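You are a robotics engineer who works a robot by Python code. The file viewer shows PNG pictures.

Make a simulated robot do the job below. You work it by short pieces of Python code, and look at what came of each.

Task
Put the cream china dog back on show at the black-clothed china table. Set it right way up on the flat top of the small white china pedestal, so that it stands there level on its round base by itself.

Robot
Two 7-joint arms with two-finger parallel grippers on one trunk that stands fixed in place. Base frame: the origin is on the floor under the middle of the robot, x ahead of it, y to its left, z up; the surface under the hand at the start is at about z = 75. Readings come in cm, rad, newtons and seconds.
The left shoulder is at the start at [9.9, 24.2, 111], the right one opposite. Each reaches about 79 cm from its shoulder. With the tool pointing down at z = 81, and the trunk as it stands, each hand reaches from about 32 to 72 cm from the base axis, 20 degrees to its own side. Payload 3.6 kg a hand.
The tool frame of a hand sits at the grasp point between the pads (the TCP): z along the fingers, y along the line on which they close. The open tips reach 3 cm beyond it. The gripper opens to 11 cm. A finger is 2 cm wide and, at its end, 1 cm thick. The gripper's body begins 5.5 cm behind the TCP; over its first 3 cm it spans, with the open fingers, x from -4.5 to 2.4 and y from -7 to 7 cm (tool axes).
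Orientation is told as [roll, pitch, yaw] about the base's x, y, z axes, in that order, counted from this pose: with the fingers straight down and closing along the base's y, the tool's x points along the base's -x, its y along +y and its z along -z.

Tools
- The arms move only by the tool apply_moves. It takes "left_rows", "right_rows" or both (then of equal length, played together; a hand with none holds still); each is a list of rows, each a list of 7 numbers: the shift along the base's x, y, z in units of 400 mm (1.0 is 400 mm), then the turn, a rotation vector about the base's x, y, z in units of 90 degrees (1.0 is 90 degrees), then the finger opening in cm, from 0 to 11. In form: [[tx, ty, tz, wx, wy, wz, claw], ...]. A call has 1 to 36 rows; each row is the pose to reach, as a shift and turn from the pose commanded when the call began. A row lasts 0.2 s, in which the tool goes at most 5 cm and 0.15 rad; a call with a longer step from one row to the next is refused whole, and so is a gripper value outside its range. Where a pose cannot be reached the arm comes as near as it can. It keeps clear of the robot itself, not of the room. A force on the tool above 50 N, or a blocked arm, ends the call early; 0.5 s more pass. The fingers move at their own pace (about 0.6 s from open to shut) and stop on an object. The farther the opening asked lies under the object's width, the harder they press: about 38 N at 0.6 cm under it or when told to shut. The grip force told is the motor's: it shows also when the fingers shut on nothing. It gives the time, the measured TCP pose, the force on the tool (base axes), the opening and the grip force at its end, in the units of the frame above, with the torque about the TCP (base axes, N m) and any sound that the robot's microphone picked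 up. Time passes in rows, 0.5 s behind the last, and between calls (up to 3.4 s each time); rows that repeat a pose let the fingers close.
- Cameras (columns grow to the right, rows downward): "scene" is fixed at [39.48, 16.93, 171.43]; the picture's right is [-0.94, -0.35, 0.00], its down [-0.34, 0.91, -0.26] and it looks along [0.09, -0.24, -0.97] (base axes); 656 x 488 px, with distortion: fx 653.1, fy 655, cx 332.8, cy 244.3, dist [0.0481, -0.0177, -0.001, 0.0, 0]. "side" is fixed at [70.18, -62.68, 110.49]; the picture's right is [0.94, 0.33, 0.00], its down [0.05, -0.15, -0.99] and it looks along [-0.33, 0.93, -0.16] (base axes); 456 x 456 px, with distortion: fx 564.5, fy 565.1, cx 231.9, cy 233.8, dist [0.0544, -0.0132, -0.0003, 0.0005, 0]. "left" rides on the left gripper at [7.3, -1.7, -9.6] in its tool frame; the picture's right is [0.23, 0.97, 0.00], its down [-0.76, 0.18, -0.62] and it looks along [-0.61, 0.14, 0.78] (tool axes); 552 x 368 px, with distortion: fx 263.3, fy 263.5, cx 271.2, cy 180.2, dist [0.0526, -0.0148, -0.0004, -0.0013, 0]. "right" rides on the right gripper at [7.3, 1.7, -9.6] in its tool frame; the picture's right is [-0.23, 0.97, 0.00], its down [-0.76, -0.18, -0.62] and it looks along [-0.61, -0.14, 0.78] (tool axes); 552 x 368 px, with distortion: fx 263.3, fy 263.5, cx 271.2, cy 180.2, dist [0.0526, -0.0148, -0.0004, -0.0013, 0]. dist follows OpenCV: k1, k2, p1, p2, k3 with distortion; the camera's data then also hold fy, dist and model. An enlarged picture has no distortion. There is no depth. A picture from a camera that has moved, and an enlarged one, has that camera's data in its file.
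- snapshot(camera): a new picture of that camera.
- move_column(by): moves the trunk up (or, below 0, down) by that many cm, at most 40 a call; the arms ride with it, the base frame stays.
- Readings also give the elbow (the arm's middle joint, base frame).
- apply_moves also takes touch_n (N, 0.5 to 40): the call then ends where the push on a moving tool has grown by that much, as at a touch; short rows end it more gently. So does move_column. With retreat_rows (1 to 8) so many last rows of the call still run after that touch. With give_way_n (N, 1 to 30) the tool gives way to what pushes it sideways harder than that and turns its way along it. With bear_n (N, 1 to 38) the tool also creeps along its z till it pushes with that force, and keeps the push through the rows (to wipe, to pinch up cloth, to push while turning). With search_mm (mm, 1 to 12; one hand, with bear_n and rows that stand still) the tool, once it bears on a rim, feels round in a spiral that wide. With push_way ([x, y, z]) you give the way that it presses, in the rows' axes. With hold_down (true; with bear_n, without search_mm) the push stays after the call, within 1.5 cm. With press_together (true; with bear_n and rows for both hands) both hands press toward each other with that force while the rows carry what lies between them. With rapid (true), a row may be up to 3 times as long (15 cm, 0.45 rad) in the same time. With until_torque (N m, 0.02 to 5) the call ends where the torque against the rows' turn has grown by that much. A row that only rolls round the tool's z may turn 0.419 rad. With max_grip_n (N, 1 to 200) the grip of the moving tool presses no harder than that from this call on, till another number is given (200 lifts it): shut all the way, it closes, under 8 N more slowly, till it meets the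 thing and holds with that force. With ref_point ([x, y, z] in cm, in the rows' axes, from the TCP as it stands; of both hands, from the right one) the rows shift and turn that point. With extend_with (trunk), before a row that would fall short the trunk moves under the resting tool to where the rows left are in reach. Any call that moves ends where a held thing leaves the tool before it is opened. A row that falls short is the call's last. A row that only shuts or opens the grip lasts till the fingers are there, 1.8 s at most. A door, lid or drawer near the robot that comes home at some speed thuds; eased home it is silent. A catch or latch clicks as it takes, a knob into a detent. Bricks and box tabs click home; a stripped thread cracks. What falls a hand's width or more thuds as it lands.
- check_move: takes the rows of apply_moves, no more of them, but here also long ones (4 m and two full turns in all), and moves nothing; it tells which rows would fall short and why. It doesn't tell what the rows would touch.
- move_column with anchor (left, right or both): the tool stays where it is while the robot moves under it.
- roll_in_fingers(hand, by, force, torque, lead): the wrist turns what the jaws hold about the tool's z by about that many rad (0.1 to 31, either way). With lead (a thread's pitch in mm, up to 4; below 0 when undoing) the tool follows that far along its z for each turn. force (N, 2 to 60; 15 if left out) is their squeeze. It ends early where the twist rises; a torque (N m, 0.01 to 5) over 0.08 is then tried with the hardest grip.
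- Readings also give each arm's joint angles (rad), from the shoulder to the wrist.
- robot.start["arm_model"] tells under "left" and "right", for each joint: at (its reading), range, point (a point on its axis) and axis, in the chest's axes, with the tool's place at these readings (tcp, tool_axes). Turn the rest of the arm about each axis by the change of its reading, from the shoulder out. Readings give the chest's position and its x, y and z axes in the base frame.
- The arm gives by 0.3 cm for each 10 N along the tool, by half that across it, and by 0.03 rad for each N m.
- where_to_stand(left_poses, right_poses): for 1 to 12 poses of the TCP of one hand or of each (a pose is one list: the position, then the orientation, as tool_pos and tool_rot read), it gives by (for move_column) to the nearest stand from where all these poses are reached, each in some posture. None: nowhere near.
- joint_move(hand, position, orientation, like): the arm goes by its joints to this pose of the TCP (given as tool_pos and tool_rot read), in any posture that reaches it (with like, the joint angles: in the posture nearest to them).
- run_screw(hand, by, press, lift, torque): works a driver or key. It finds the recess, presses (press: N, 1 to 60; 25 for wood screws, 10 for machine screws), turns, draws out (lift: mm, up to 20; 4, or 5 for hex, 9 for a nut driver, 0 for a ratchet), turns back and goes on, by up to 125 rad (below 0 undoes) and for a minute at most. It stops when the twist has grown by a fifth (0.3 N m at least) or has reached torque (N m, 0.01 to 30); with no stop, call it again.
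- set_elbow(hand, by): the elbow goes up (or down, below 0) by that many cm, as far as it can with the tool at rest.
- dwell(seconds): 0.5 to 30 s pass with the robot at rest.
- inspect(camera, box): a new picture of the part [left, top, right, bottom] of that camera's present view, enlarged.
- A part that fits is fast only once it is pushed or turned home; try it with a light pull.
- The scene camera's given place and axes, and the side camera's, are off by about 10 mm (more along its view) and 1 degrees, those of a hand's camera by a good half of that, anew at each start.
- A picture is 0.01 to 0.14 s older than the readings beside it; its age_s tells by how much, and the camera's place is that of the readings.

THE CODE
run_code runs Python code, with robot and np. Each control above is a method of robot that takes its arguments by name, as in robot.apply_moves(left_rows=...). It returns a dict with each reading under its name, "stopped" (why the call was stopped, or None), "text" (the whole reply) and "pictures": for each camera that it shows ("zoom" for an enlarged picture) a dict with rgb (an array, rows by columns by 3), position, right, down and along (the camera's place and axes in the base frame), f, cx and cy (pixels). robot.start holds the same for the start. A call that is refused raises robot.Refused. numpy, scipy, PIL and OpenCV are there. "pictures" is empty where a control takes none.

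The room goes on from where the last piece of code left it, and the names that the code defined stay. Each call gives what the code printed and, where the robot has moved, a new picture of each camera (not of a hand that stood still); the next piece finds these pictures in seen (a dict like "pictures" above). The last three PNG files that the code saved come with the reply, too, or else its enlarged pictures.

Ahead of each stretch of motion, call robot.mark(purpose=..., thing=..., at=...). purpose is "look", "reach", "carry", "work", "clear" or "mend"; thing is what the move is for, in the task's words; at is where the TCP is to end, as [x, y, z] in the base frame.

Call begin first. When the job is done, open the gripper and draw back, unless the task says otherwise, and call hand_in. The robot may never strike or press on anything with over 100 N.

Request:
begin()

```text
The code runs in /workdir/runs/start0.
time_s: 0.0
left_tool_pos: [48.5, 26.7, 111.72]
left_tool_rot: [0.001, 0.0, 0.0]
left_force: [-0.5, -0.6, 0.3]
left_wrist_torque: [0.01, -0.02, 0.01]
left_width: 11.04
left_grasp_force: 0.1
left_joint angles: [2.354, 0.88, -1.688, 1.728, 2.82, -2.302, 1.724]
left_elbow: [28.57, 46.07, 122.16]
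right_tool_pos: [45.16, -14.81, 110.66]
right_tool_rot: [0.001, 0.001, -0.001]
right_force: [0.3, 0.8, 0.4]
right_wrist_torque: [0.0, -0.01, 0.03]
right_width: 11.01
right_grasp_force: 0.0
right_joint angles: [2.379, 0.637, -1.689, 1.84, -1.751, 2.059, -2.635]
right_elbow: [32.54, -40.45, 125.53]
trunk travel left (down, up): [-22.7, 53.6]
chest position: [8.0, -0.08, 111.37]
chest axes: [[0.9752, 0.0, -0.2213], [0.0, 1.0, -0.0001], [0.2213, 0.0, 0.9752]]
at 0 s; pictures: scene, right, left, side
```

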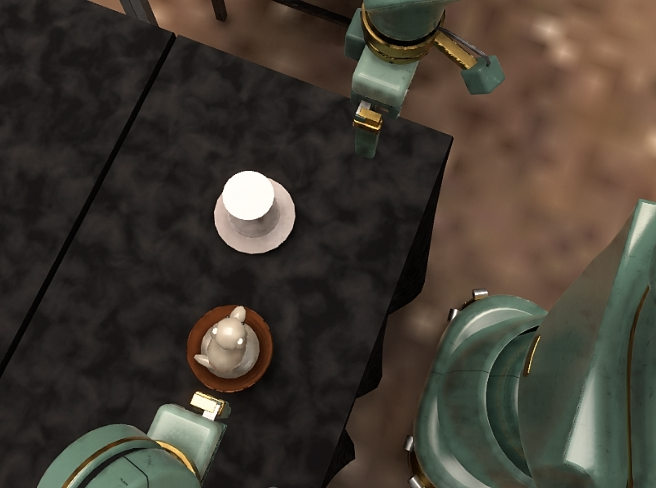

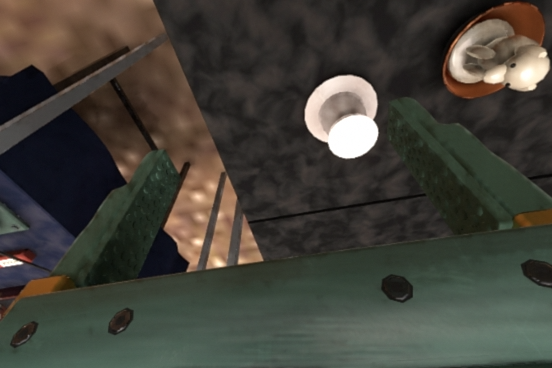

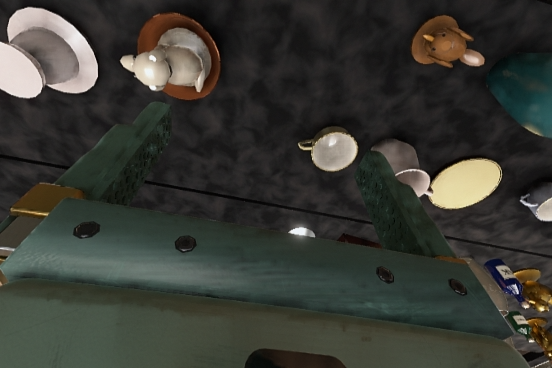

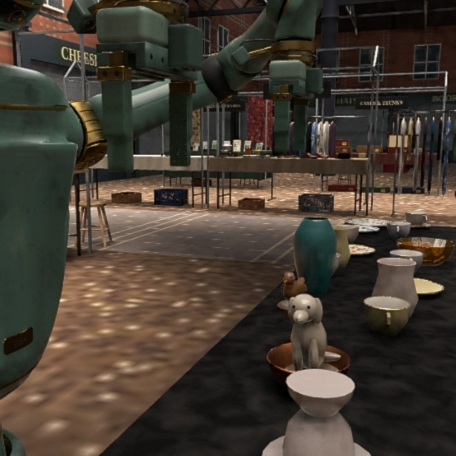

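```python
import numpy as np, cv2
from PIL import Image
print(robot.start.keys())
for k,p in robot.start['pictures'].items():
    print(k,{a:b for a,b in p.items() if a!='rgb'})
Z={}
Z['scene_dog']=robot.inspect(camera='scene',box=[175,295,285,400])['pictures']['zoom']
Z['side_dog']=robot.inspect(camera='side',box=[255,280,365,400])['pictures']['zoom']
Z['left_dog']=robot.inspect(camera='left',box=[110,0,230,110])['pictures']['zoom']
for k,p in Z.items():
    print(k,p['rgb'].shape,{a:b for a,b in p.items() if a!='rgb'})
```

```text
dict_keys(['stopped', 'text', 'time_s', 'left_tool_pos', 'left_tool_rot', 'left_force', 'left_wrist_torque', 'left_width', 'left_grasp_force', 'left_joint angles', 'left_elbow', 'right_tool_pos', 'right_tool_rot', 'right_force', 'right_wrist_torque', 'right_width', 'right_grasp_force', 'right_joint angles', 'right_elbow', 'trunk travel left (down, up)', 'chest position', 'chest axes', 'pictures', 'arm_model'])
scene {'position': array([ 39.48,  16.93, 171.43]), 'right': array([-0.9365, -0.3506,  0.    ]), 'down': array([-0.339 ,  0.9056, -0.2551]), 'along': array([ 0.0894, -0.2389, -0.9669]), 'f': 653.1, 'cx': 332.8, 'cy': 244.3, 'fy': 655.0, 'dist': array([ 0.0481, -0.0177, -0.001 ,  0.    ,  0.    ]), 'model': 'radial', 'age_s': 0.03}
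right {'position': array([ 37.96, -12.98, 120.3 ]), 'right': array([ 0.2257,  0.9742, -0.0013]), 'down': array([ 0.7628, -0.1759,  0.6223]), 'along': array([ 0.6061, -0.1414, -0.7828]), 'f': 263.3, 'cx': 271.2, 'cy': 180.2, 'fy': 263.5, 'dist': array([ 0.0526, -0.0148, -0.0004, -0.0013,  0.    ]), 'model': 'radial', 'age_s': 0.018}
left {'position': array([ 41.37,  25.13, 121.38]), 'right': array([-2.277e-01,  9.737e-01,  2.000e-04]), 'down': array([0.7618, 0.178 , 0.6229]), 'along': array([ 0.6065,  0.142 , -0.7823]), 'f': 263.3, 'cx': 271.2, 'cy': 180.2, 'fy': 263.5, 'dist': array([ 0.0526, -0.0148, -0.0004, -0.0013,  0.    ]), 'model': 'radial', 'age_s': 0.044}
side {'position': array([ 70.18, -62.68, 110.49]), 'right': array([0.9435, 0.3313, 0.    ]), 'down': array([ 0.0544, -0.1549, -0.9864]), 'along': array([-0.3268,  0.9307, -0.1642]), 'f': 564.5, 'cx': 231.9, 'cy': 233.8, 'fy': 565.1, 'dist': array([ 0.0544, -0.0132, -0.0003,  0.0005,  0.    ]), 'model': 'radial', 'age_s': 0.02}
scene_dog (489, 656, 3) {'position': array([ 39.48,  16.93, 171.43]), 'right': array([-0.9365, -0.3506,  0.    ]), 'down': array([-0.339 ,  0.9056, -0.2551]), 'along': array([ 0.0894, -0.2389, -0.9669]), 'f': 3054.8, 'cx': 807.4, 'cy': -236.0, 'age_s': 0.03}
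side_dog (456, 456, 3) {'position': array([ 70.18, -62.68, 110.49]), 'right': array([0.9435, 0.3313, 0.    ]), 'down': array([ 0.0544, -0.1549, -0.9864]), 'along': array([-0.3268,  0.9307, -0.1642]), 'f': 2158.4, 'cx': -69.5, 'cy': -176.1, 'age_s': 0.02}
left_dog (372, 552, 3) {'position': array([ 41.37,  25.13, 121.38]), 'right': array([-2.277e-01,  9.737e-01,  2.000e-04]), 'down': array([0.7618, 0.178 , 0.6229]), 'along': array([ 0.6065,  0.142 , -0.7823]), 'f': 912.9, 'cx': 618.8, 'cy': 610.1, 'age_s': 0.044}
at 0 s; pictures: 002_zoom.png, 003_zoom.png, 004_zoom.png
```

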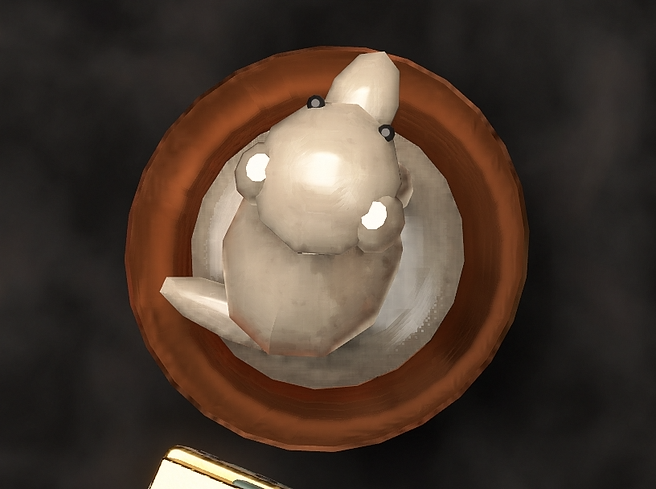

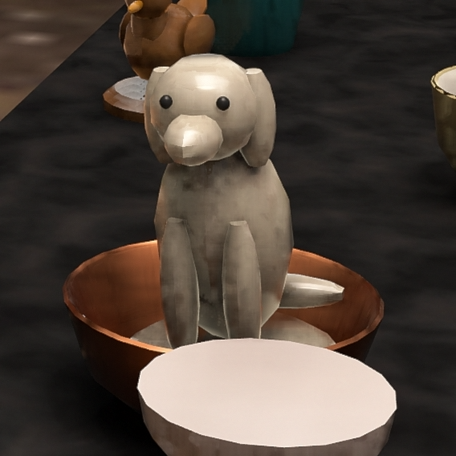

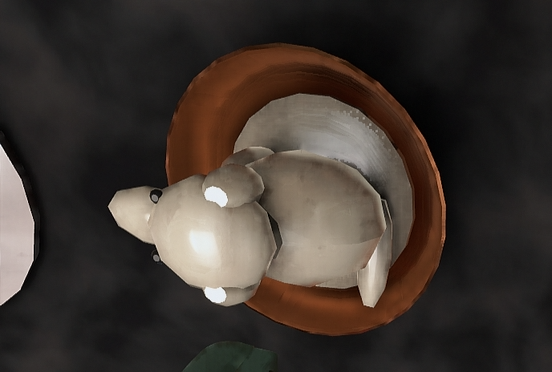

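```python
Z['scene_ped']=robot.inspect(camera='scene',box=[200,160,310,265])['pictures']['zoom']
Z['side_ped']=robot.inspect(camera='side',box=[255,340,380,456])['pictures']['zoom']
Z['right_ped']=robot.inspect(camera='right',box=[290,65,400,170])['pictures']['zoom']
```

```text
at 0 s; pictures: 005_zoom.png, 006_zoom.png, 007_zoom.png
```

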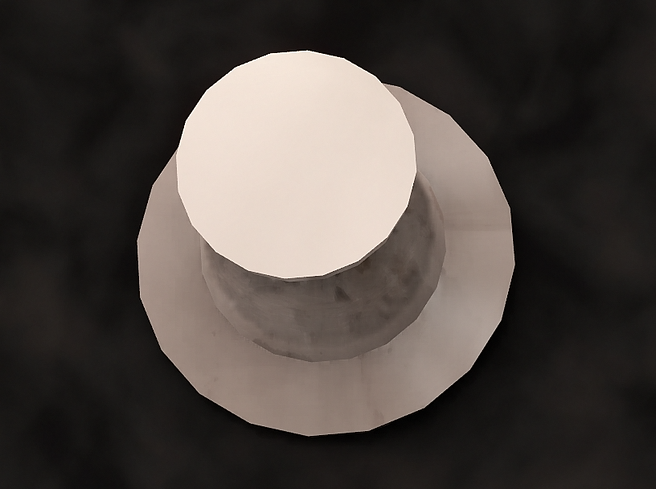

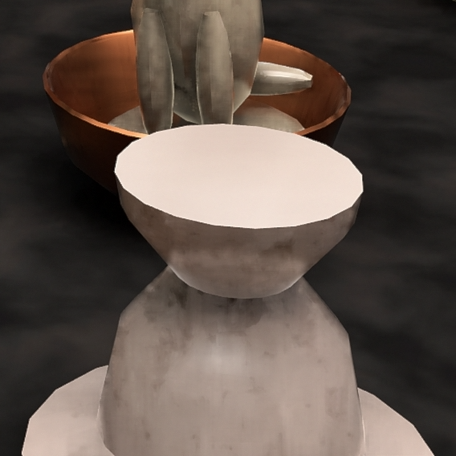

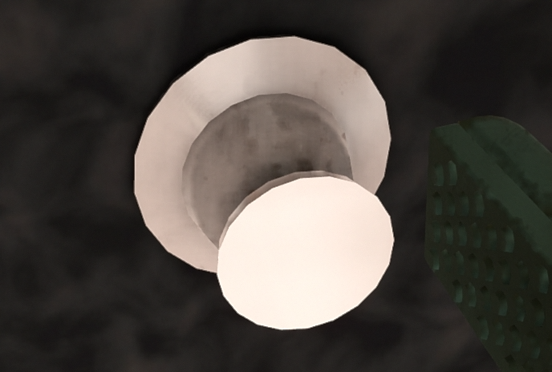

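```python
Z['right_dog']=robot.inspect(camera='right',box=[430,0,552,110])['pictures']['zoom']
Z['left_ped']=robot.inspect(camera='left',box=[0,0,120,110])['pictures']['zoom']
Z['side_all']=robot.inspect(camera='side',box=[226,200,456,456])['pictures']['zoom']
```

```text
at 0 s; pictures: 008_zoom.png, 009_zoom.png, 010_zoom.png
```

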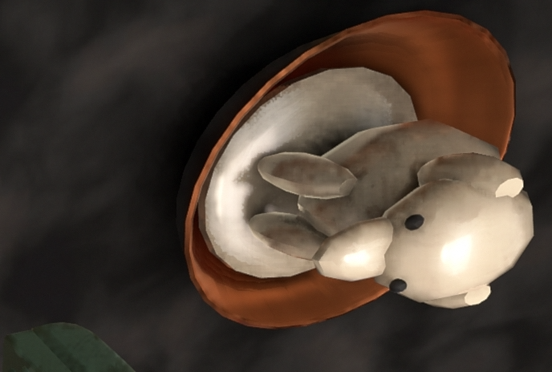

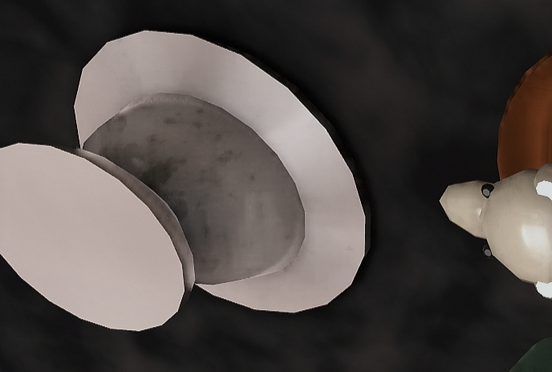

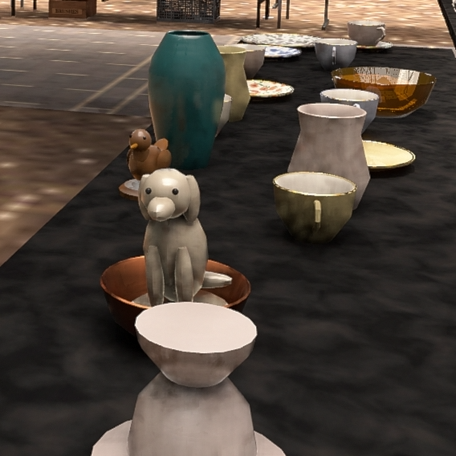

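```python
from scipy.optimize import least_squares
from scipy.spatial.transform import Rotation as Rot
def ray(p,u,v):
    x=(u-p['cx'])/p['f']; y=(v-p['cy'])/p.get('fy',p['f'])
    if 'dist' in p:
        K=np.array([[p['f'],0,p['cx']],[0,p.get('fy',p['f']),p['cy']],[0,0,1]])
        x,y=cv2.undistortPoints(np.array([[[u,v]]],float),K,np.array(p['dist']))[0,0]
    d=np.array(p['along'])+x*np.array(p['right'])+y*np.array(p['down'])
    return np.array(p['position'],float),d/np.linalg.norm(d)
def tri(obs):
    A=np.zeros((3,3));b=np.zeros(3);R=[]
    for k,u,v in obs:
        o,d=ray(Z[k],u,v);M=np.eye(3)-np.outer(d,d);A+=M;b+=M@o;R.append((o,M))
    X=np.linalg.solve(A,b)
    return X,[round(float(np.linalg.norm(M@(X-o))),2) for o,M in R]
F={
'eye-':[('scene_dog',386,132),('side_dog',166,102),('left_dog',156,195),('right_dog',414,222)],
'eye+':[('scene_dog',316,102),('side_dog',223,103),('left_dog',158,257),('right_dog',398,286)],
'ear-':[('scene_dog',374,214),('side_dog',161,69),('left_dog',216,196),('right_dog',509,187)],
'ear+':[('scene_dog',258,167),('side_dog',253,71),('left_dog',215,295),('right_dog',477,295)],
'tail':[('scene_dog',163,286),('side_dog',342,292),('left_dog',369,305)],
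'nose':[('scene_dog',374,54),('side_dog',186,146),('left_dog',109,207)],
}
for k,o in F.items():
    X,e=tri(o);print(k,X.round(2),e)
# pedestal top contour
def contour(key,seed,tol=22):
    im=cv2.GaussianBlur(Z[key]['rgb'],(3,3),0)
    g=im.astype(int)
    c=g[seed[1],seed[0]]
    m=(np.abs(g-c).max(2)<tol).astype(np.uint8)
    n,l=cv2.connectedComponents(m)
    mm=(l==l[seed[1],seed[0]]).astype(np.uint8)
    mm=cv2.morphologyEx(mm,cv2.MORPH_OPEN,np.ones((7,7),np.uint8))
    cs,_=cv2.findContours(mm,cv2.RETR_EXTERNAL,cv2.CHAIN_APPROX_NONE)
    return max(cs,key=len)[:,0,:]
C={}
for key,seed in [('scene_ped',(296,165)),('side_ped',(240,176)),('right_ped',(305,250)),('left_ped',(85,235))]:
    c=contour(key,seed,30); c=c[c[:,0]>3]; C[key]=c
    print(key,len(c),cv2.fitEllipse(c))
ims=[]
for key in C:
    im=Z[key]['rgb'].copy()
    for u,v in C[key]: im[v,u]=(255,0,0)
    ims.append(cv2.resize(im,(552,400)))
Image.fromarray(np.vstack([np.hstack(ims[:2]),np.hstack(ims[2:])])).save('c.png')
print(tri([(k,*cv2.fitEllipse(C[k])[0]) for k in C]))
```

```text
eye- [53.44 11.04 87.98] [1.27, 0.2, 0.54, 0.77]
eye+ [55.54 11.   88.16] [1.28, 0.22, 0.56, 0.76]
ear- [52.75 13.24 88.56] [1.3, 0.23, 0.54, 0.82]
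ear+ [56.16 13.2  88.84] [1.27, 0.23, 0.52, 0.79]
tail [59.5  16.61 79.2 ] [1.06, 0.48, 0.79]
nose [54.92  8.69 86.81] [0.95, 0.4, 0.8]
scene_ped 660 ((295.73114013671875, 164.092529296875), (224.05221557617188, 239.06179809570312), 76.9105224609375)
side_ped 533 ((238.68467712402344, 175.7855224609375), (100.3487319946289, 246.58766174316406), 94.66901397705078)
right_ped 459 ((304.57891845703125, 252.60382080078125), (142.1814727783203, 180.5804443359375), 63.82896041870117)
left_ped 423 ((79.01167297363281, 236.60789489746094), (135.80946350097656, 242.48435974121094), 128.75416564941406)
(array([60.256272  , -5.94136066, 84.81266984]), [1.19, 0.13, 0.56, 0.7])
at 0 s; pictures: c.png
```

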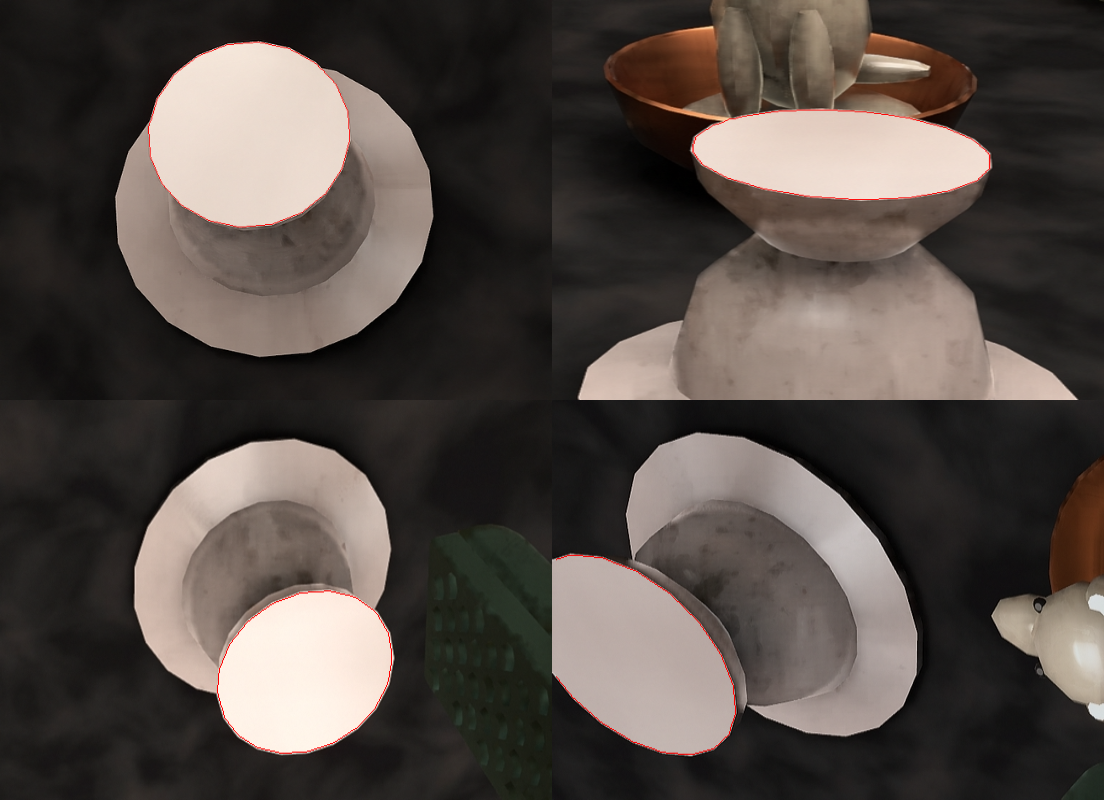

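```python
def tool_R(rot):
    return Rot.from_euler('xyz',rot).as_matrix()@np.diag([-1,1,-1.])
CAM={k:k.split('_')[0] for k in Z}
def corr(p,d):
    # d: 3 shift + 3 rot in camera axes
    R=np.array([p['right'],p['down'],p['along']],float).T
    U,_,Vt=np.linalg.svd(R);R=U@Vt
    q=dict(p);q['position']=np.array(p['position'])+R@d[:3]
    R2=R@Rot.from_rotvec(d[3:]).as_matrix()
    q['right'],q['down'],q['along']=R2.T
    return q
def proj(p,X):
    X=np.atleast_2d(X)-p['position']
    z=X@p['along'];x=X@p['right']/z;y=X@p['down']/z
    if 'dist' in p:
        k1,k2,p1,p2,k3=p['dist'];r2=x*x+y*y;s=1+k1*r2+k2*r2*r2
        x,y=x*s+2*p1*x*y+p2*(r2+2*x*x),y*s+p1*(r2+2*y*y)+2*p2*x*y
    return np.c_[p['cx']+p['f']*x,p['cy']+p.get('fy',p['f'])*y]
def onz(p,uv,z):
    uv=np.atleast_2d(uv).astype(float)
    d=p['along']+np.outer((uv[:,0]-p['cx'])/p['f'],p['right'])+np.outer((uv[:,1]-p['cy'])/p['f'],p['down'])
    t=(z-p['position'][2])/d[:,2]
    return p['position']+d*t[:,None]
def circ_res(p,uv,c):
    P=onz(p,uv,c[2]);v=P[:,:2]-c[:2];r=np.linalg.norm(v,axis=1);a=np.arctan2(v[:,1],v[:,0])
    def pt(a): return proj(p,np.c_[c[0]+c[3]*np.cos(a),c[1]+c[3]*np.sin(a),np.full(len(a),c[2])])
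    q=pt(a);t=pt(a+1e-3)-q;t/=np.linalg.norm(t,axis=1)[:,None]
    e=np.array(uv)-q
    return e[:,0]*t[:,1]-e[:,1]*t[:,0]
CI={'top':{k:C[k][::len(C[k])//16] for k in C},
'base':{'scene_dog':[(410,137),(440,172),(462,217),(464,262),(451,312),(420,355),(376,380),(330,388),(282,383),(238,358),(192,263),(192,232),(200,203),(222,166)],
 'left_dog':[(233,152),(248,121),(272,100),(300,93),(331,97),(362,113),(386,138),(405,170),(414,205),(411,234),(398,258),(345,287),(313,284)],
 'right_dog':[(415,115),(410,94),(390,77),(360,68),(324,70),(290,85),(255,112),(228,145),(209,185),(202,222),(213,252),(240,272),(285,277),(313,268)]},
'foot':{'scene_ped':[(400,86),(450,115),(489,157),(511,208),(514,264),(501,320),(471,370),(425,409),(369,431),(309,436),(251,422),(199,392),(161,349),(140,297),(137,241),(152,187)],
 'right_ped':[(293,36),(335,45),(367,69),(386,103),(390,143),(252,41),(210,57),(174,84),(148,118),(135,157),(135,197),(148,232),(174,258)],
 'left_ped':[(75,105),(83,67),(108,41),(146,30),(191,35),(240,55),(287,87),(326,127),(353,174),(365,220),(363,262),(345,294),(310,310),(262,311)]},
'rim':{'scene_dog':[(125,255),(131,200),(156,142),(198,93),(254,59),(318,46),(440,78),(487,121),(518,180),(529,243),(520,307),(490,368),(441,416),(381,444),(316,451),(250,438),(190,404),(147,350)],
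 'left_dog':[(166,150),(172,112),(192,78),(224,54),(270,43),(320,48),(368,73),(408,113),(434,164),(446,220),(440,270),(415,311),(374,333),(325,334),(275,318)],
 'right_dog':[(515,110),(512,66),(490,32),(455,14),(410,12),(360,24),(310,51),(187,265),(203,300),(235,321),(280,327),(330,316)],
 'side_dog':[(63,292),(75,270),(105,252),(150,241),(300,251),(345,266),(375,287),(384,308)]}}
cams=['scene','side','left','right']
sig={'scene':[.8,.8,1.3,.015,.015,.015],'side':[.8,.8,1.3,.015,.015,.015],'left':[.4,.4,.6,.008,.008,.008],'right':[.4,.4,.6,.008,.008,.008]}
c0={'top':[60,-6,85,3.5],'base':[54.5,14,76.5,4.2],'foot':[60,-6,75.5,6],'rim':[54.5,14,79,6]}
def bundle(extra=None):
    fk=list(F);ck=list(CI)
    x0=np.r_[np.zeros(24),np.concatenate([tri(F[k])[0] for k in fk]),np.concatenate([c0[k] for k in ck])]
    def un(x):
        D={c:x[6*i:6*i+6] for i,c in enumerate(cams)}
        P={k:x[24+3*i:27+3*i] for i,k in enumerate(fk)};o=24+3*len(fk)
        Q={k:x[o+4*i:o+4*i+4] for i,k in enumerate(ck)}
        return D,P,Q
    def res(x):
        D,P,Q=un(x);r=[D[c]/sig[c] for c in cams]
        ZZ={k:corr(Z[k],D[k.split('_')[0]]) for k in Z}
        for k in fk:
            for kk,u,v in F[k]: r.append((proj(ZZ[kk],P[k])[0]-[u,v])/(2 if k not in('nose','tail') else 6))
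        for k in ck:
            for kk,uv in CI[k].items(): r.append(circ_res(ZZ[kk],np.array(uv),Q[k])/(1.5 if k=='top' else 3.5))
        r.append((Q['top'][:2]-Q['foot'][:2])/0.03)
        if extra: r.append(extra(D,P,Q))
        return np.concatenate(r)
    s=least_squares(res,x0,loss='soft_l1')
    D,P,Q=un(s.x);cov=np.linalg.inv(s.jac.T@s.jac);sd=un(np.sqrt(np.diag(cov)))
    print('rms',np.sqrt(np.mean(s.fun**2)))
    for c in D:print(c,D[c].round(3))
    for k in P:print(k,P[k].round(2),sd[1][k].round(2))
    for k in Q:print(k,Q[k].round(2),sd[2][k].round(2))
    return D,P,Q
D,P,Q=bundle()
print(robot.start['arm_model'])
```

```text
rms 0.3826097949368695
scene [-0.176  0.784 -0.136 -0.002  0.009 -0.018]
side [-0.346 -0.005 -0.063  0.003  0.003 -0.003]
left [-0.078  0.127 -0.613  0.003 -0.002 -0.012]
right [-0.013 -0.054  0.839  0.    -0.002  0.005]
eye- [53.2  10.97 88.07] [0.43 0.31 0.61]
eye+ [55.29 10.94 88.25] [0.44 0.31 0.61]
ear- [52.51 13.18 88.63] [0.43 0.32 0.61]
ear+ [55.92 13.16 88.89] [0.45 0.32 0.61]
tail [58.95 16.87 79.44] [0.5  0.37 0.73]
nose [54.43  8.96 87.16] [0.46 0.33 0.65]
top [60.02 -5.88 85.18  3.53] [0.46 0.32 0.63 0.04]
base [55.18 14.05 77.49  4.16] [0.46 0.33 0.72 0.05]
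foot [60.03 -5.87 76.27  6.17] [0.46 0.33 0.72 0.07]
rim [54.86 14.03 79.84  6.  ] [0.45 0.33 0.69 0.07]
{'left': {'at': [2.3541, 0.87895, -1.68738, 1.7284, 2.82063, -2.30244, 1.72456], 'range': [[-1.15192, 2.96706], [-0.40143, 2.56563], [-2.56563, 2.56563], [0.03491, 2.51327], [-2.86234, 2.86234], [-2.86234, 2.86234], [-3.00197, 3.00197]], 'point': [[1.93, 17.36, 0.02], [1.93, 24.17, 0.02], [6.15, 31.37, 4.23], [17.84, 46.34, 15.41], [24.45, 41.39, 20.43], [35.12, 26.77, 27.89], [36.34, 26.77, 22.53]], 'axis': [[0.0, -1.0, 0.0], [-0.7061, 0.0, 0.7081], [-0.4517, -0.7701, -0.4505], [0.6379, 0.0743, -0.7665], [-0.5451, 0.7467, -0.3812], [-0.9454, 0.1319, 0.2981], [-0.2216, 0.0002, 0.9751]], 'slides': [False, False, False, False, False, False, False], 'tcp': [39.33, 26.76, 9.37], 'tool_axes': [[-0.9751, -0.0009, -0.2216], [-0.0009, 1.0, -0.0004], [0.2216, -0.0002, -0.9751]]}, 'right': {'at': [2.37853, 0.63705, -1.68896, 1.83993, -1.75126, 2.06001, -2.63492], 'range': [[-1.15192, 2.96706], [-0.40143, 2.56563], [-2.56563, 2.56563], [0.03491, 2.51327], [-2.86234, 2.86234], [-2.86234, 2.86234], [-3.00197, 3.00197]], 'point': [[1.93, -17.37, 0.01], [1.93, -24.18, 0.01], [7.12, -29.74, 5.46], [20.69, -40.41, 19.16], [25.65, -32.91, 22.71], [32.07, -14.74, 26.21], [33.29, -14.74, 20.85]], 'axis': [[0.0, -1.0, 0.0], [0.7232, 0.0, -0.6907], [0.5552, -0.5948, 0.5813], [-0.6697, 0.0947, 0.7365], [0.3278, 0.9277, 0.1788], [-0.2996, 0.7569, -0.5808], [0.2208, -0.0002, -0.9753]], 'slides': [False, False, False, False, False, False, False], 'tcp': [36.27, -14.75, 7.68], 'tool_axes': [[-0.9753, -0.0003, -0.2208], [-0.0002, 1.0, -0.0003], [0.2208, -0.0002, -0.9753]]}}
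at 0 s; pictures: none, as the robot has not moved
```

```python
Z['scene_b']=robot.inspect(camera='scene',box=[190,308,270,388])['pictures']['zoom']
Z['left_b']=robot.inspect(camera='left',box=[145,24,225,90])['pictures']['zoom']
Z['right_b']=robot.inspect(camera='right',box=[442,15,522,86])['pictures']['zoom']
for k in ['scene_b','left_b','right_b']:
    Image.fromarray(cv2.resize(Z[k]['rgb'],None,fx=2,fy=2,interpolation=cv2.INTER_CUBIC)).save(k+'.png')
```

```text
at 0 s; pictures: scene_b.png, left_b.png, right_b.png
```

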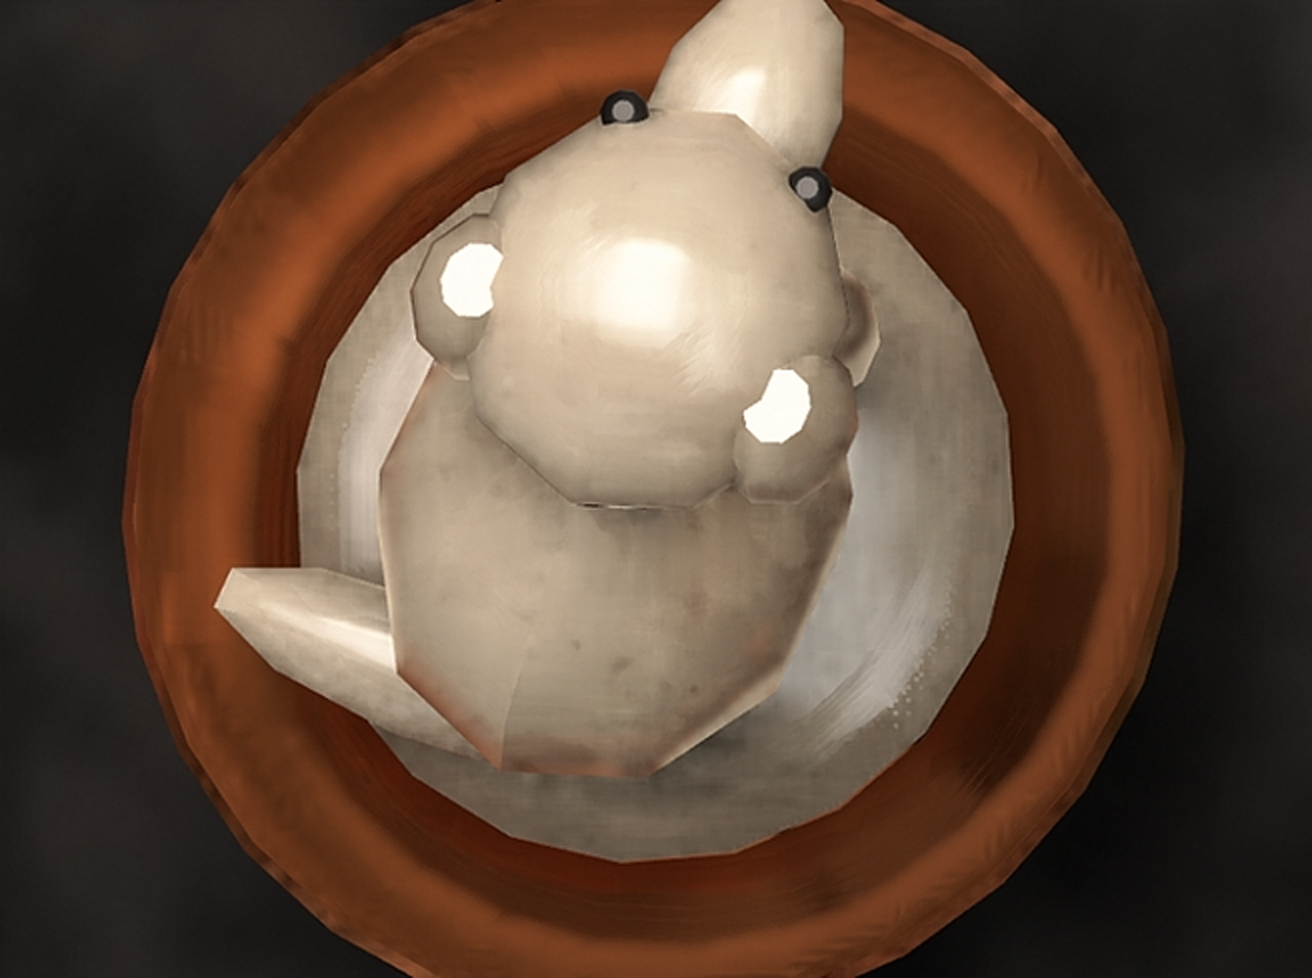

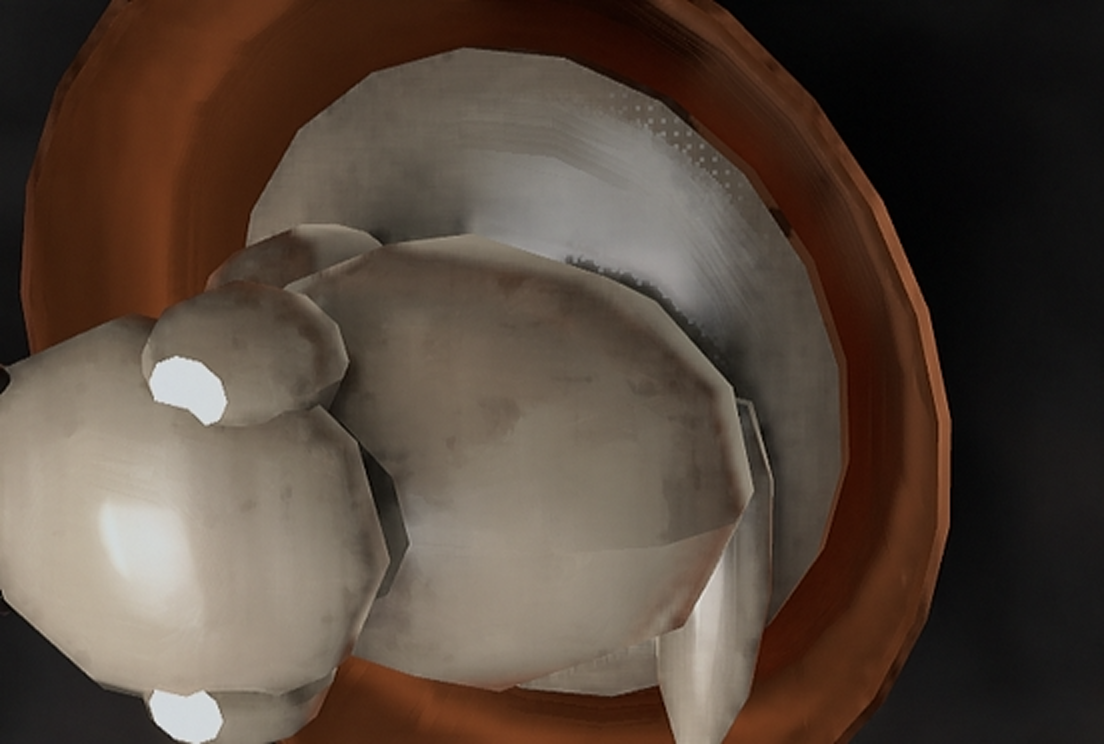

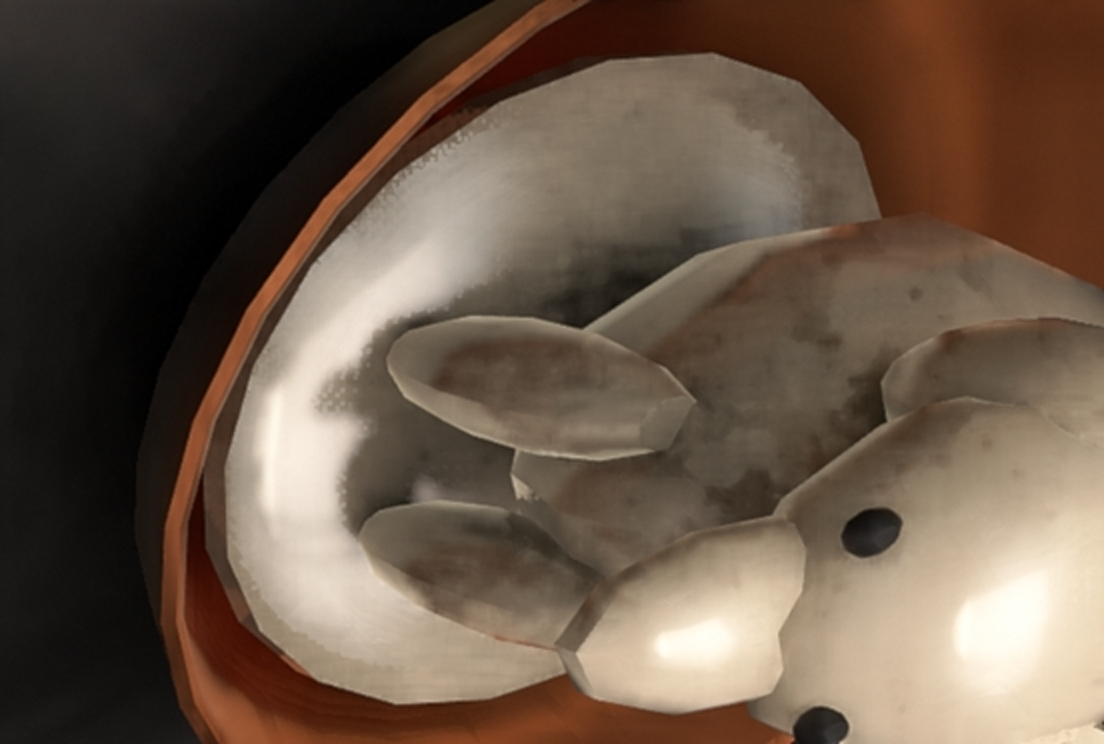

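```python
BV={'scene_b':[(897,225),(968,313),(1009,414),(1014,526),(986,635),(926,733),(840,807),(736,851),(622,861),(510,835),(411,774),(297,471),(327,361),(388,266)],
'left_b':[(251,210),(297,130),(371,73),(464,47),(565,57),(662,101),(746,173),(806,263),(838,364),(843,462),(822,551)],
'right_b':[(858,141),(799,81),(714,53),(611,60),(501,101),(398,172),(311,266),(251,369),(224,471),(228,556),(258,627),(316,679),(397,704),(490,698)]}
BV={k:(np.array(v)-0.5)/2 for k,v in BV.items()}
ZZ={k:corr(Z[k],D[k.split('_')[0]]) for k in Z}
def tcirc(p,uv,c,ang=False):
    R=Rot.from_rotvec([c[4],c[5],0]).as_matrix()
    q=dict(p);q['position']=R.T@(p['position']-c[:3])
    for a in('right','down','along'):q[a]=R.T@p[a]
    if ang:
        X=onz(q,uv,0);return np.degrees(np.arctan2(X[:,1],X[:,0]))
    return circ_res(q,uv,np.array([0,0,0,c[3]]))
s=least_squares(lambda c:np.concatenate([tcirc(ZZ[k],BV[k],c) for k in BV]),[55.2,14,77.5,4.15,0,0])
cb=s.x;print(cb[:4].round(2),np.degrees(cb[4:]).round(2),np.std(s.fun))
for k in BV:print(k,tcirc(ZZ[k],BV[k],cb,True).round(1))
Rd=Rot.from_rotvec([cb[4],cb[5],0]).as_matrix()
for k in P:print(k,(Rd.T@(P[k]-cb[:3])).round(2))
# side silhouette in dog frame
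def onplane(p,uv,o,n):
    uv=np.atleast_2d(uv).astype(float)
    d=p['along']+np.outer((uv[:,0]-p['cx'])/p['f'],p['right'])+np.outer((uv[:,1]-p['cy'])/p['f'],p['down'])
    t=((o-p['position'])@n)/(d@n);return p['position']+d*t[:,None]
for nm,uv,yy in [('headtop',(205,55),13),('ear+out',(276,110),13.2),('ear-out',(144,110),13.2),('earbot',(257,167),13.2),('body+',(290,200),14.5),('body+2',(293,245),14.5),('body-',(155,220),14.5)]:
    n=np.array([-.2,.98,0])
    X=onplane(ZZ['side_dog'],uv,np.array([54.5,yy,85]),n)[0];print(nm,X.round(2),(Rd.T@(X-cb[:3])).round(2))
for uv in [(380,470),(397,668),(501,768),(650,776),(777,694),(853,490)]:
    X=onz(ZZ['scene_b'],np.array(uv)/2,82)[0];print((Rd.T@(X-cb[:3])).round(2))
print(robot.check_move(left_rows=[[5.2/40,-13.4/40,-15/40,0,0,-1,8],[6/40,-13.2/40,-26.5/40,0,0,-1,8],[6/40,-13.2/40,-15/40,0,0,-1,8],[11.5/40,-32.8/40,-15/40,0,0,-1,8],[11.5/40,-32.8/40,-18.3/40,0,0,-1,8],[11.5/40,-32.8/40,-7/40,0,0,-1,8]])['text'])
```

```text
[55.15 14.06 77.61  4.13] [ 0.84 -4.83] 0.4578665089260692
scene_b [-108.3 -126.8 -144.5 -162.6  179.5  161.4  143.6  125.9  107.9   89.6
   71.    17.5   -0.5  -18.2]
left_b [-108.8 -126.2 -144.2 -162.4  179.4  161.5  143.5  126.1  108.3   90.8
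   73.3]
right_b [ 125.9  143.7  161.2  179.  -162.9 -144.9 -126.4 -108.1  -89.9  -73.
  -55.7  -37.4  -18.7   -0.6]
eye- [-1.05 -2.94 10.64]
eye+ [ 1.04 -2.96 10.64]
ear- [-1.69 -0.71 11.21]
ear+ [ 1.72 -0.73 11.19]
tail [3.95 2.83 1.47]
nose [ 0.1  -4.96  9.66]
headtop [54.19 12.94 89.39] [ 0.04 -0.95 11.84]
ear+out [56.73 13.66 87.36] [ 2.4  -0.26  9.59]
ear-out [52.   12.69 87.15] [-2.33 -1.23  9.79]
earbot [56.11 13.53 85.15] [ 1.6  -0.42  7.44]
body+ [57.12 15.04 83.5 ] [2.47 1.06 5.7 ]
body+2 [57.28 15.07 81.74] [2.48 1.07 3.93]
body- [52.2  14.03 82.46] [-2.53  0.04  5.09]
[2.59 1.07 4.17]
[1.53 2.97 4.24]
[0.04 3.55 4.35]
[-1.5   3.03  4.49]
[-2.43  1.72  4.59]
[-2.33 -0.63  4.62]
every row is in reach
at 0 s; pictures: scene, side
```

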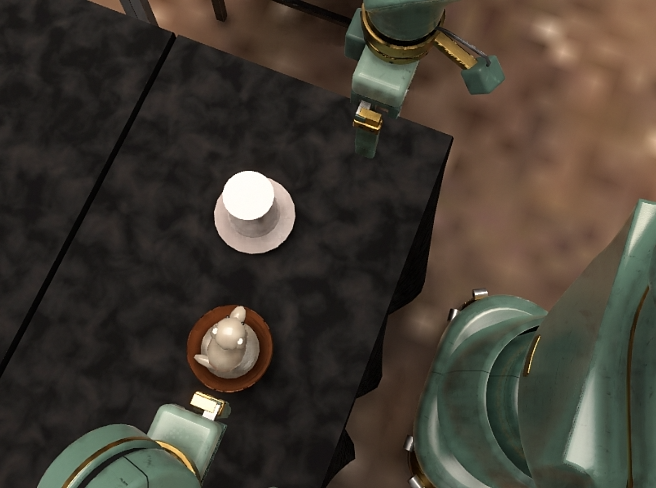

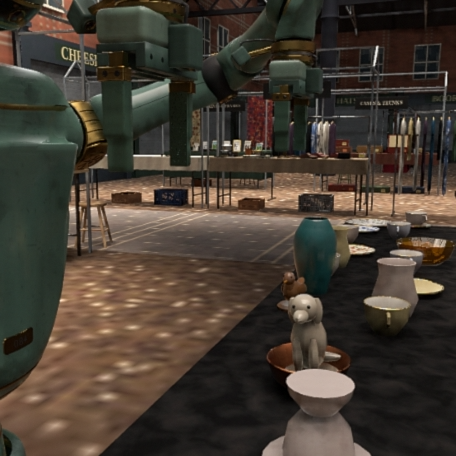

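```python
cmd={'p':np.array(robot.start['left_tool_pos'],float),'R':tool_R(robot.start['left_tool_rot']),'w':11.0}
def show(r):
    for k in ['stopped','time_s','left_tool_pos','left_tool_rot','left_force','left_wrist_torque','left_width','left_grasp_force','left_elbow','right_tool_pos']: print(k,r.get(k))
    print([l for l in r['text'].split('\n') if 'sound' in l.lower() or 'heard' in l.lower()])
def mkrows(ps,Rs,ws):
    return [[*((p-cmd['p'])/40),*(Rot.from_matrix(R@cmd['R'].T).as_rotvec()/(np.pi/2)),float(w)] for p,R,w in zip(ps,Rs,ws)]
def go(p,R=None,w=None,n=10,ease=True,**kw):
    p=np.array(p,float);R=cmd['R'] if R is None else R;w=cmd['w'] if w is None else w
    t=np.arange(1,n+1)/n;s=t*t*(3-2*t) if ease else t
    rv=Rot.from_matrix(R@cmd['R'].T).as_rotvec()
    rows=mkrows([cmd['p']+a*(p-cmd['p']) for a in s],[Rot.from_rotvec(a*rv).as_matrix()@cmd['R'] for a in s],[cmd['w']+a*(w-cmd['w']) for a in s])
    r=robot.apply_moves(left_rows=np.array(rows).tolist(),**kw)
    if r['stopped']: cmd.update(p=np.array(r['left_tool_pos'],float),R=tool_R(r['left_tool_rot']),w=w)
    else: cmd.update(p=p,R=R,w=w)
    show(r);return r
R0=tool_R([0,0,-np.pi/2]);Rg=Rd@R0
pre=cb[:3]+Rd@np.array([0,0,17.5]);grasp=cb[:3]+Rd@np.array([0,0,7.3])
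robot.mark(purpose='reach',thing='cream china dog',at=grasp.round(1).tolist())
r1=go(pre,Rg,8.5,n=17)
```

```text
stopped None
time_s 4.5
left_tool_pos [53.66, 13.97, 95.05]
left_tool_rot [0.081, 0.012, -1.565]
left_force [-0.2, 0.4, 0.5]
left_wrist_torque [0.02, 0.0, -0.03]
left_width 8.6
left_grasp_force 0.0
left_elbow [37.94, 37.79, 106.6]
right_tool_pos [45.19, -14.84, 110.64]
[]
at 4 s; pictures: scene, left, side
```

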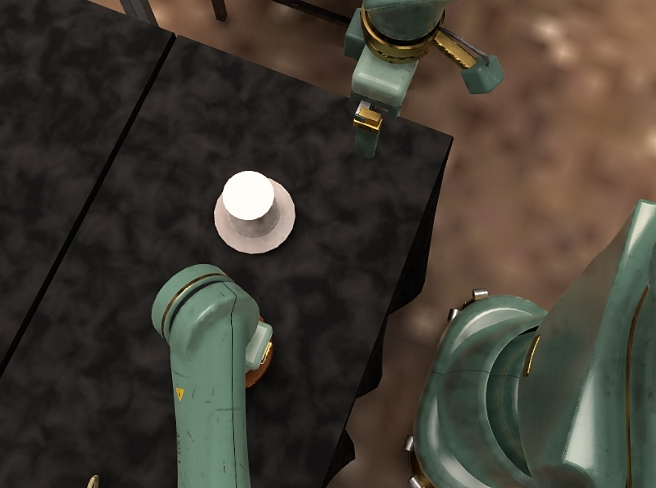

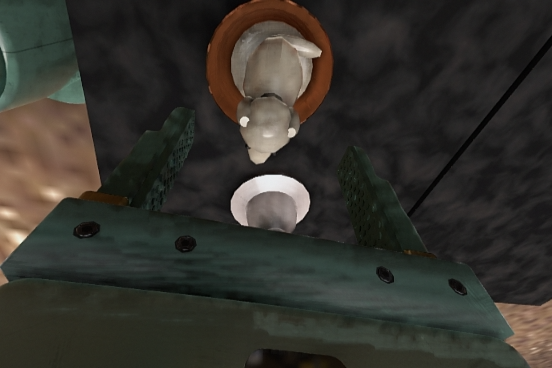

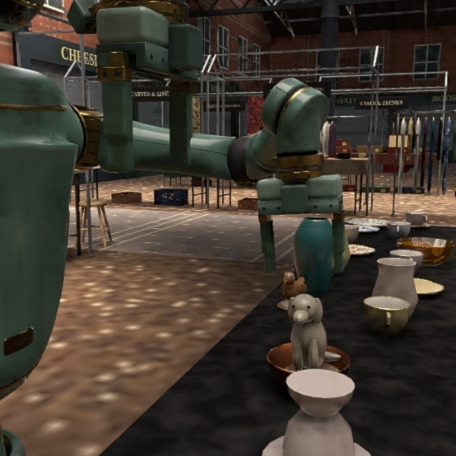

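```python
Z['left_d2']=robot.inspect(camera='left',box=[195,0,345,170])['pictures']['zoom']
Z['left_p2']=robot.inspect(camera='left',box=[160,95,385,245])['pictures']['zoom']
Z['side_g2']=robot.inspect(camera='side',box=[245,205,365,325])['pictures']['zoom']
def save2(*ks):
    for k in ks: Image.fromarray(cv2.resize((255*(Z[k]['rgb']/255.)**.7).astype(np.uint8),None,fx=2,fy=2,interpolation=cv2.INTER_CUBIC)).save(k+'.png')
save2('left_d2','left_p2','side_g2')
ZZ={k:corr(Z[k],D[k.split('_')[0]]) for k in Z}
for k in P: print(k,(2*proj(ZZ['left_d2'],P[k])).round(0))
T1=(np.array(r1['left_tool_pos']),tool_R(r1['left_tool_rot']))
for sy in(-1,1):
  for sx in (-1,1):
    X=T1[0]+T1[1]@np.array([sx,sy*4.28,3]);print(sx,sy,(2*proj(ZZ['side_g2'],X)).round(0),(2*proj(ZZ['left_p2'],X)).round(0))
```

```text
eye- [[460. 641.]]
eye+ [[581. 669.]]
ear- [[444. 531.]]
ear+ [[659. 581.]]
tail [[787. 225.]]
nose [[504. 718.]]
-1 -1 [[211. 537.]] [[172. 225.]]
1 -1 [[238. 512.]] [[184.  65.]]
-1 1 [[671. 537.]] [[865. 369.]]
1 1 [[688. 512.]] [[931. 233.]]
at 4 s; pictures: left_d2.png, left_p2.png, side_g2.png
```

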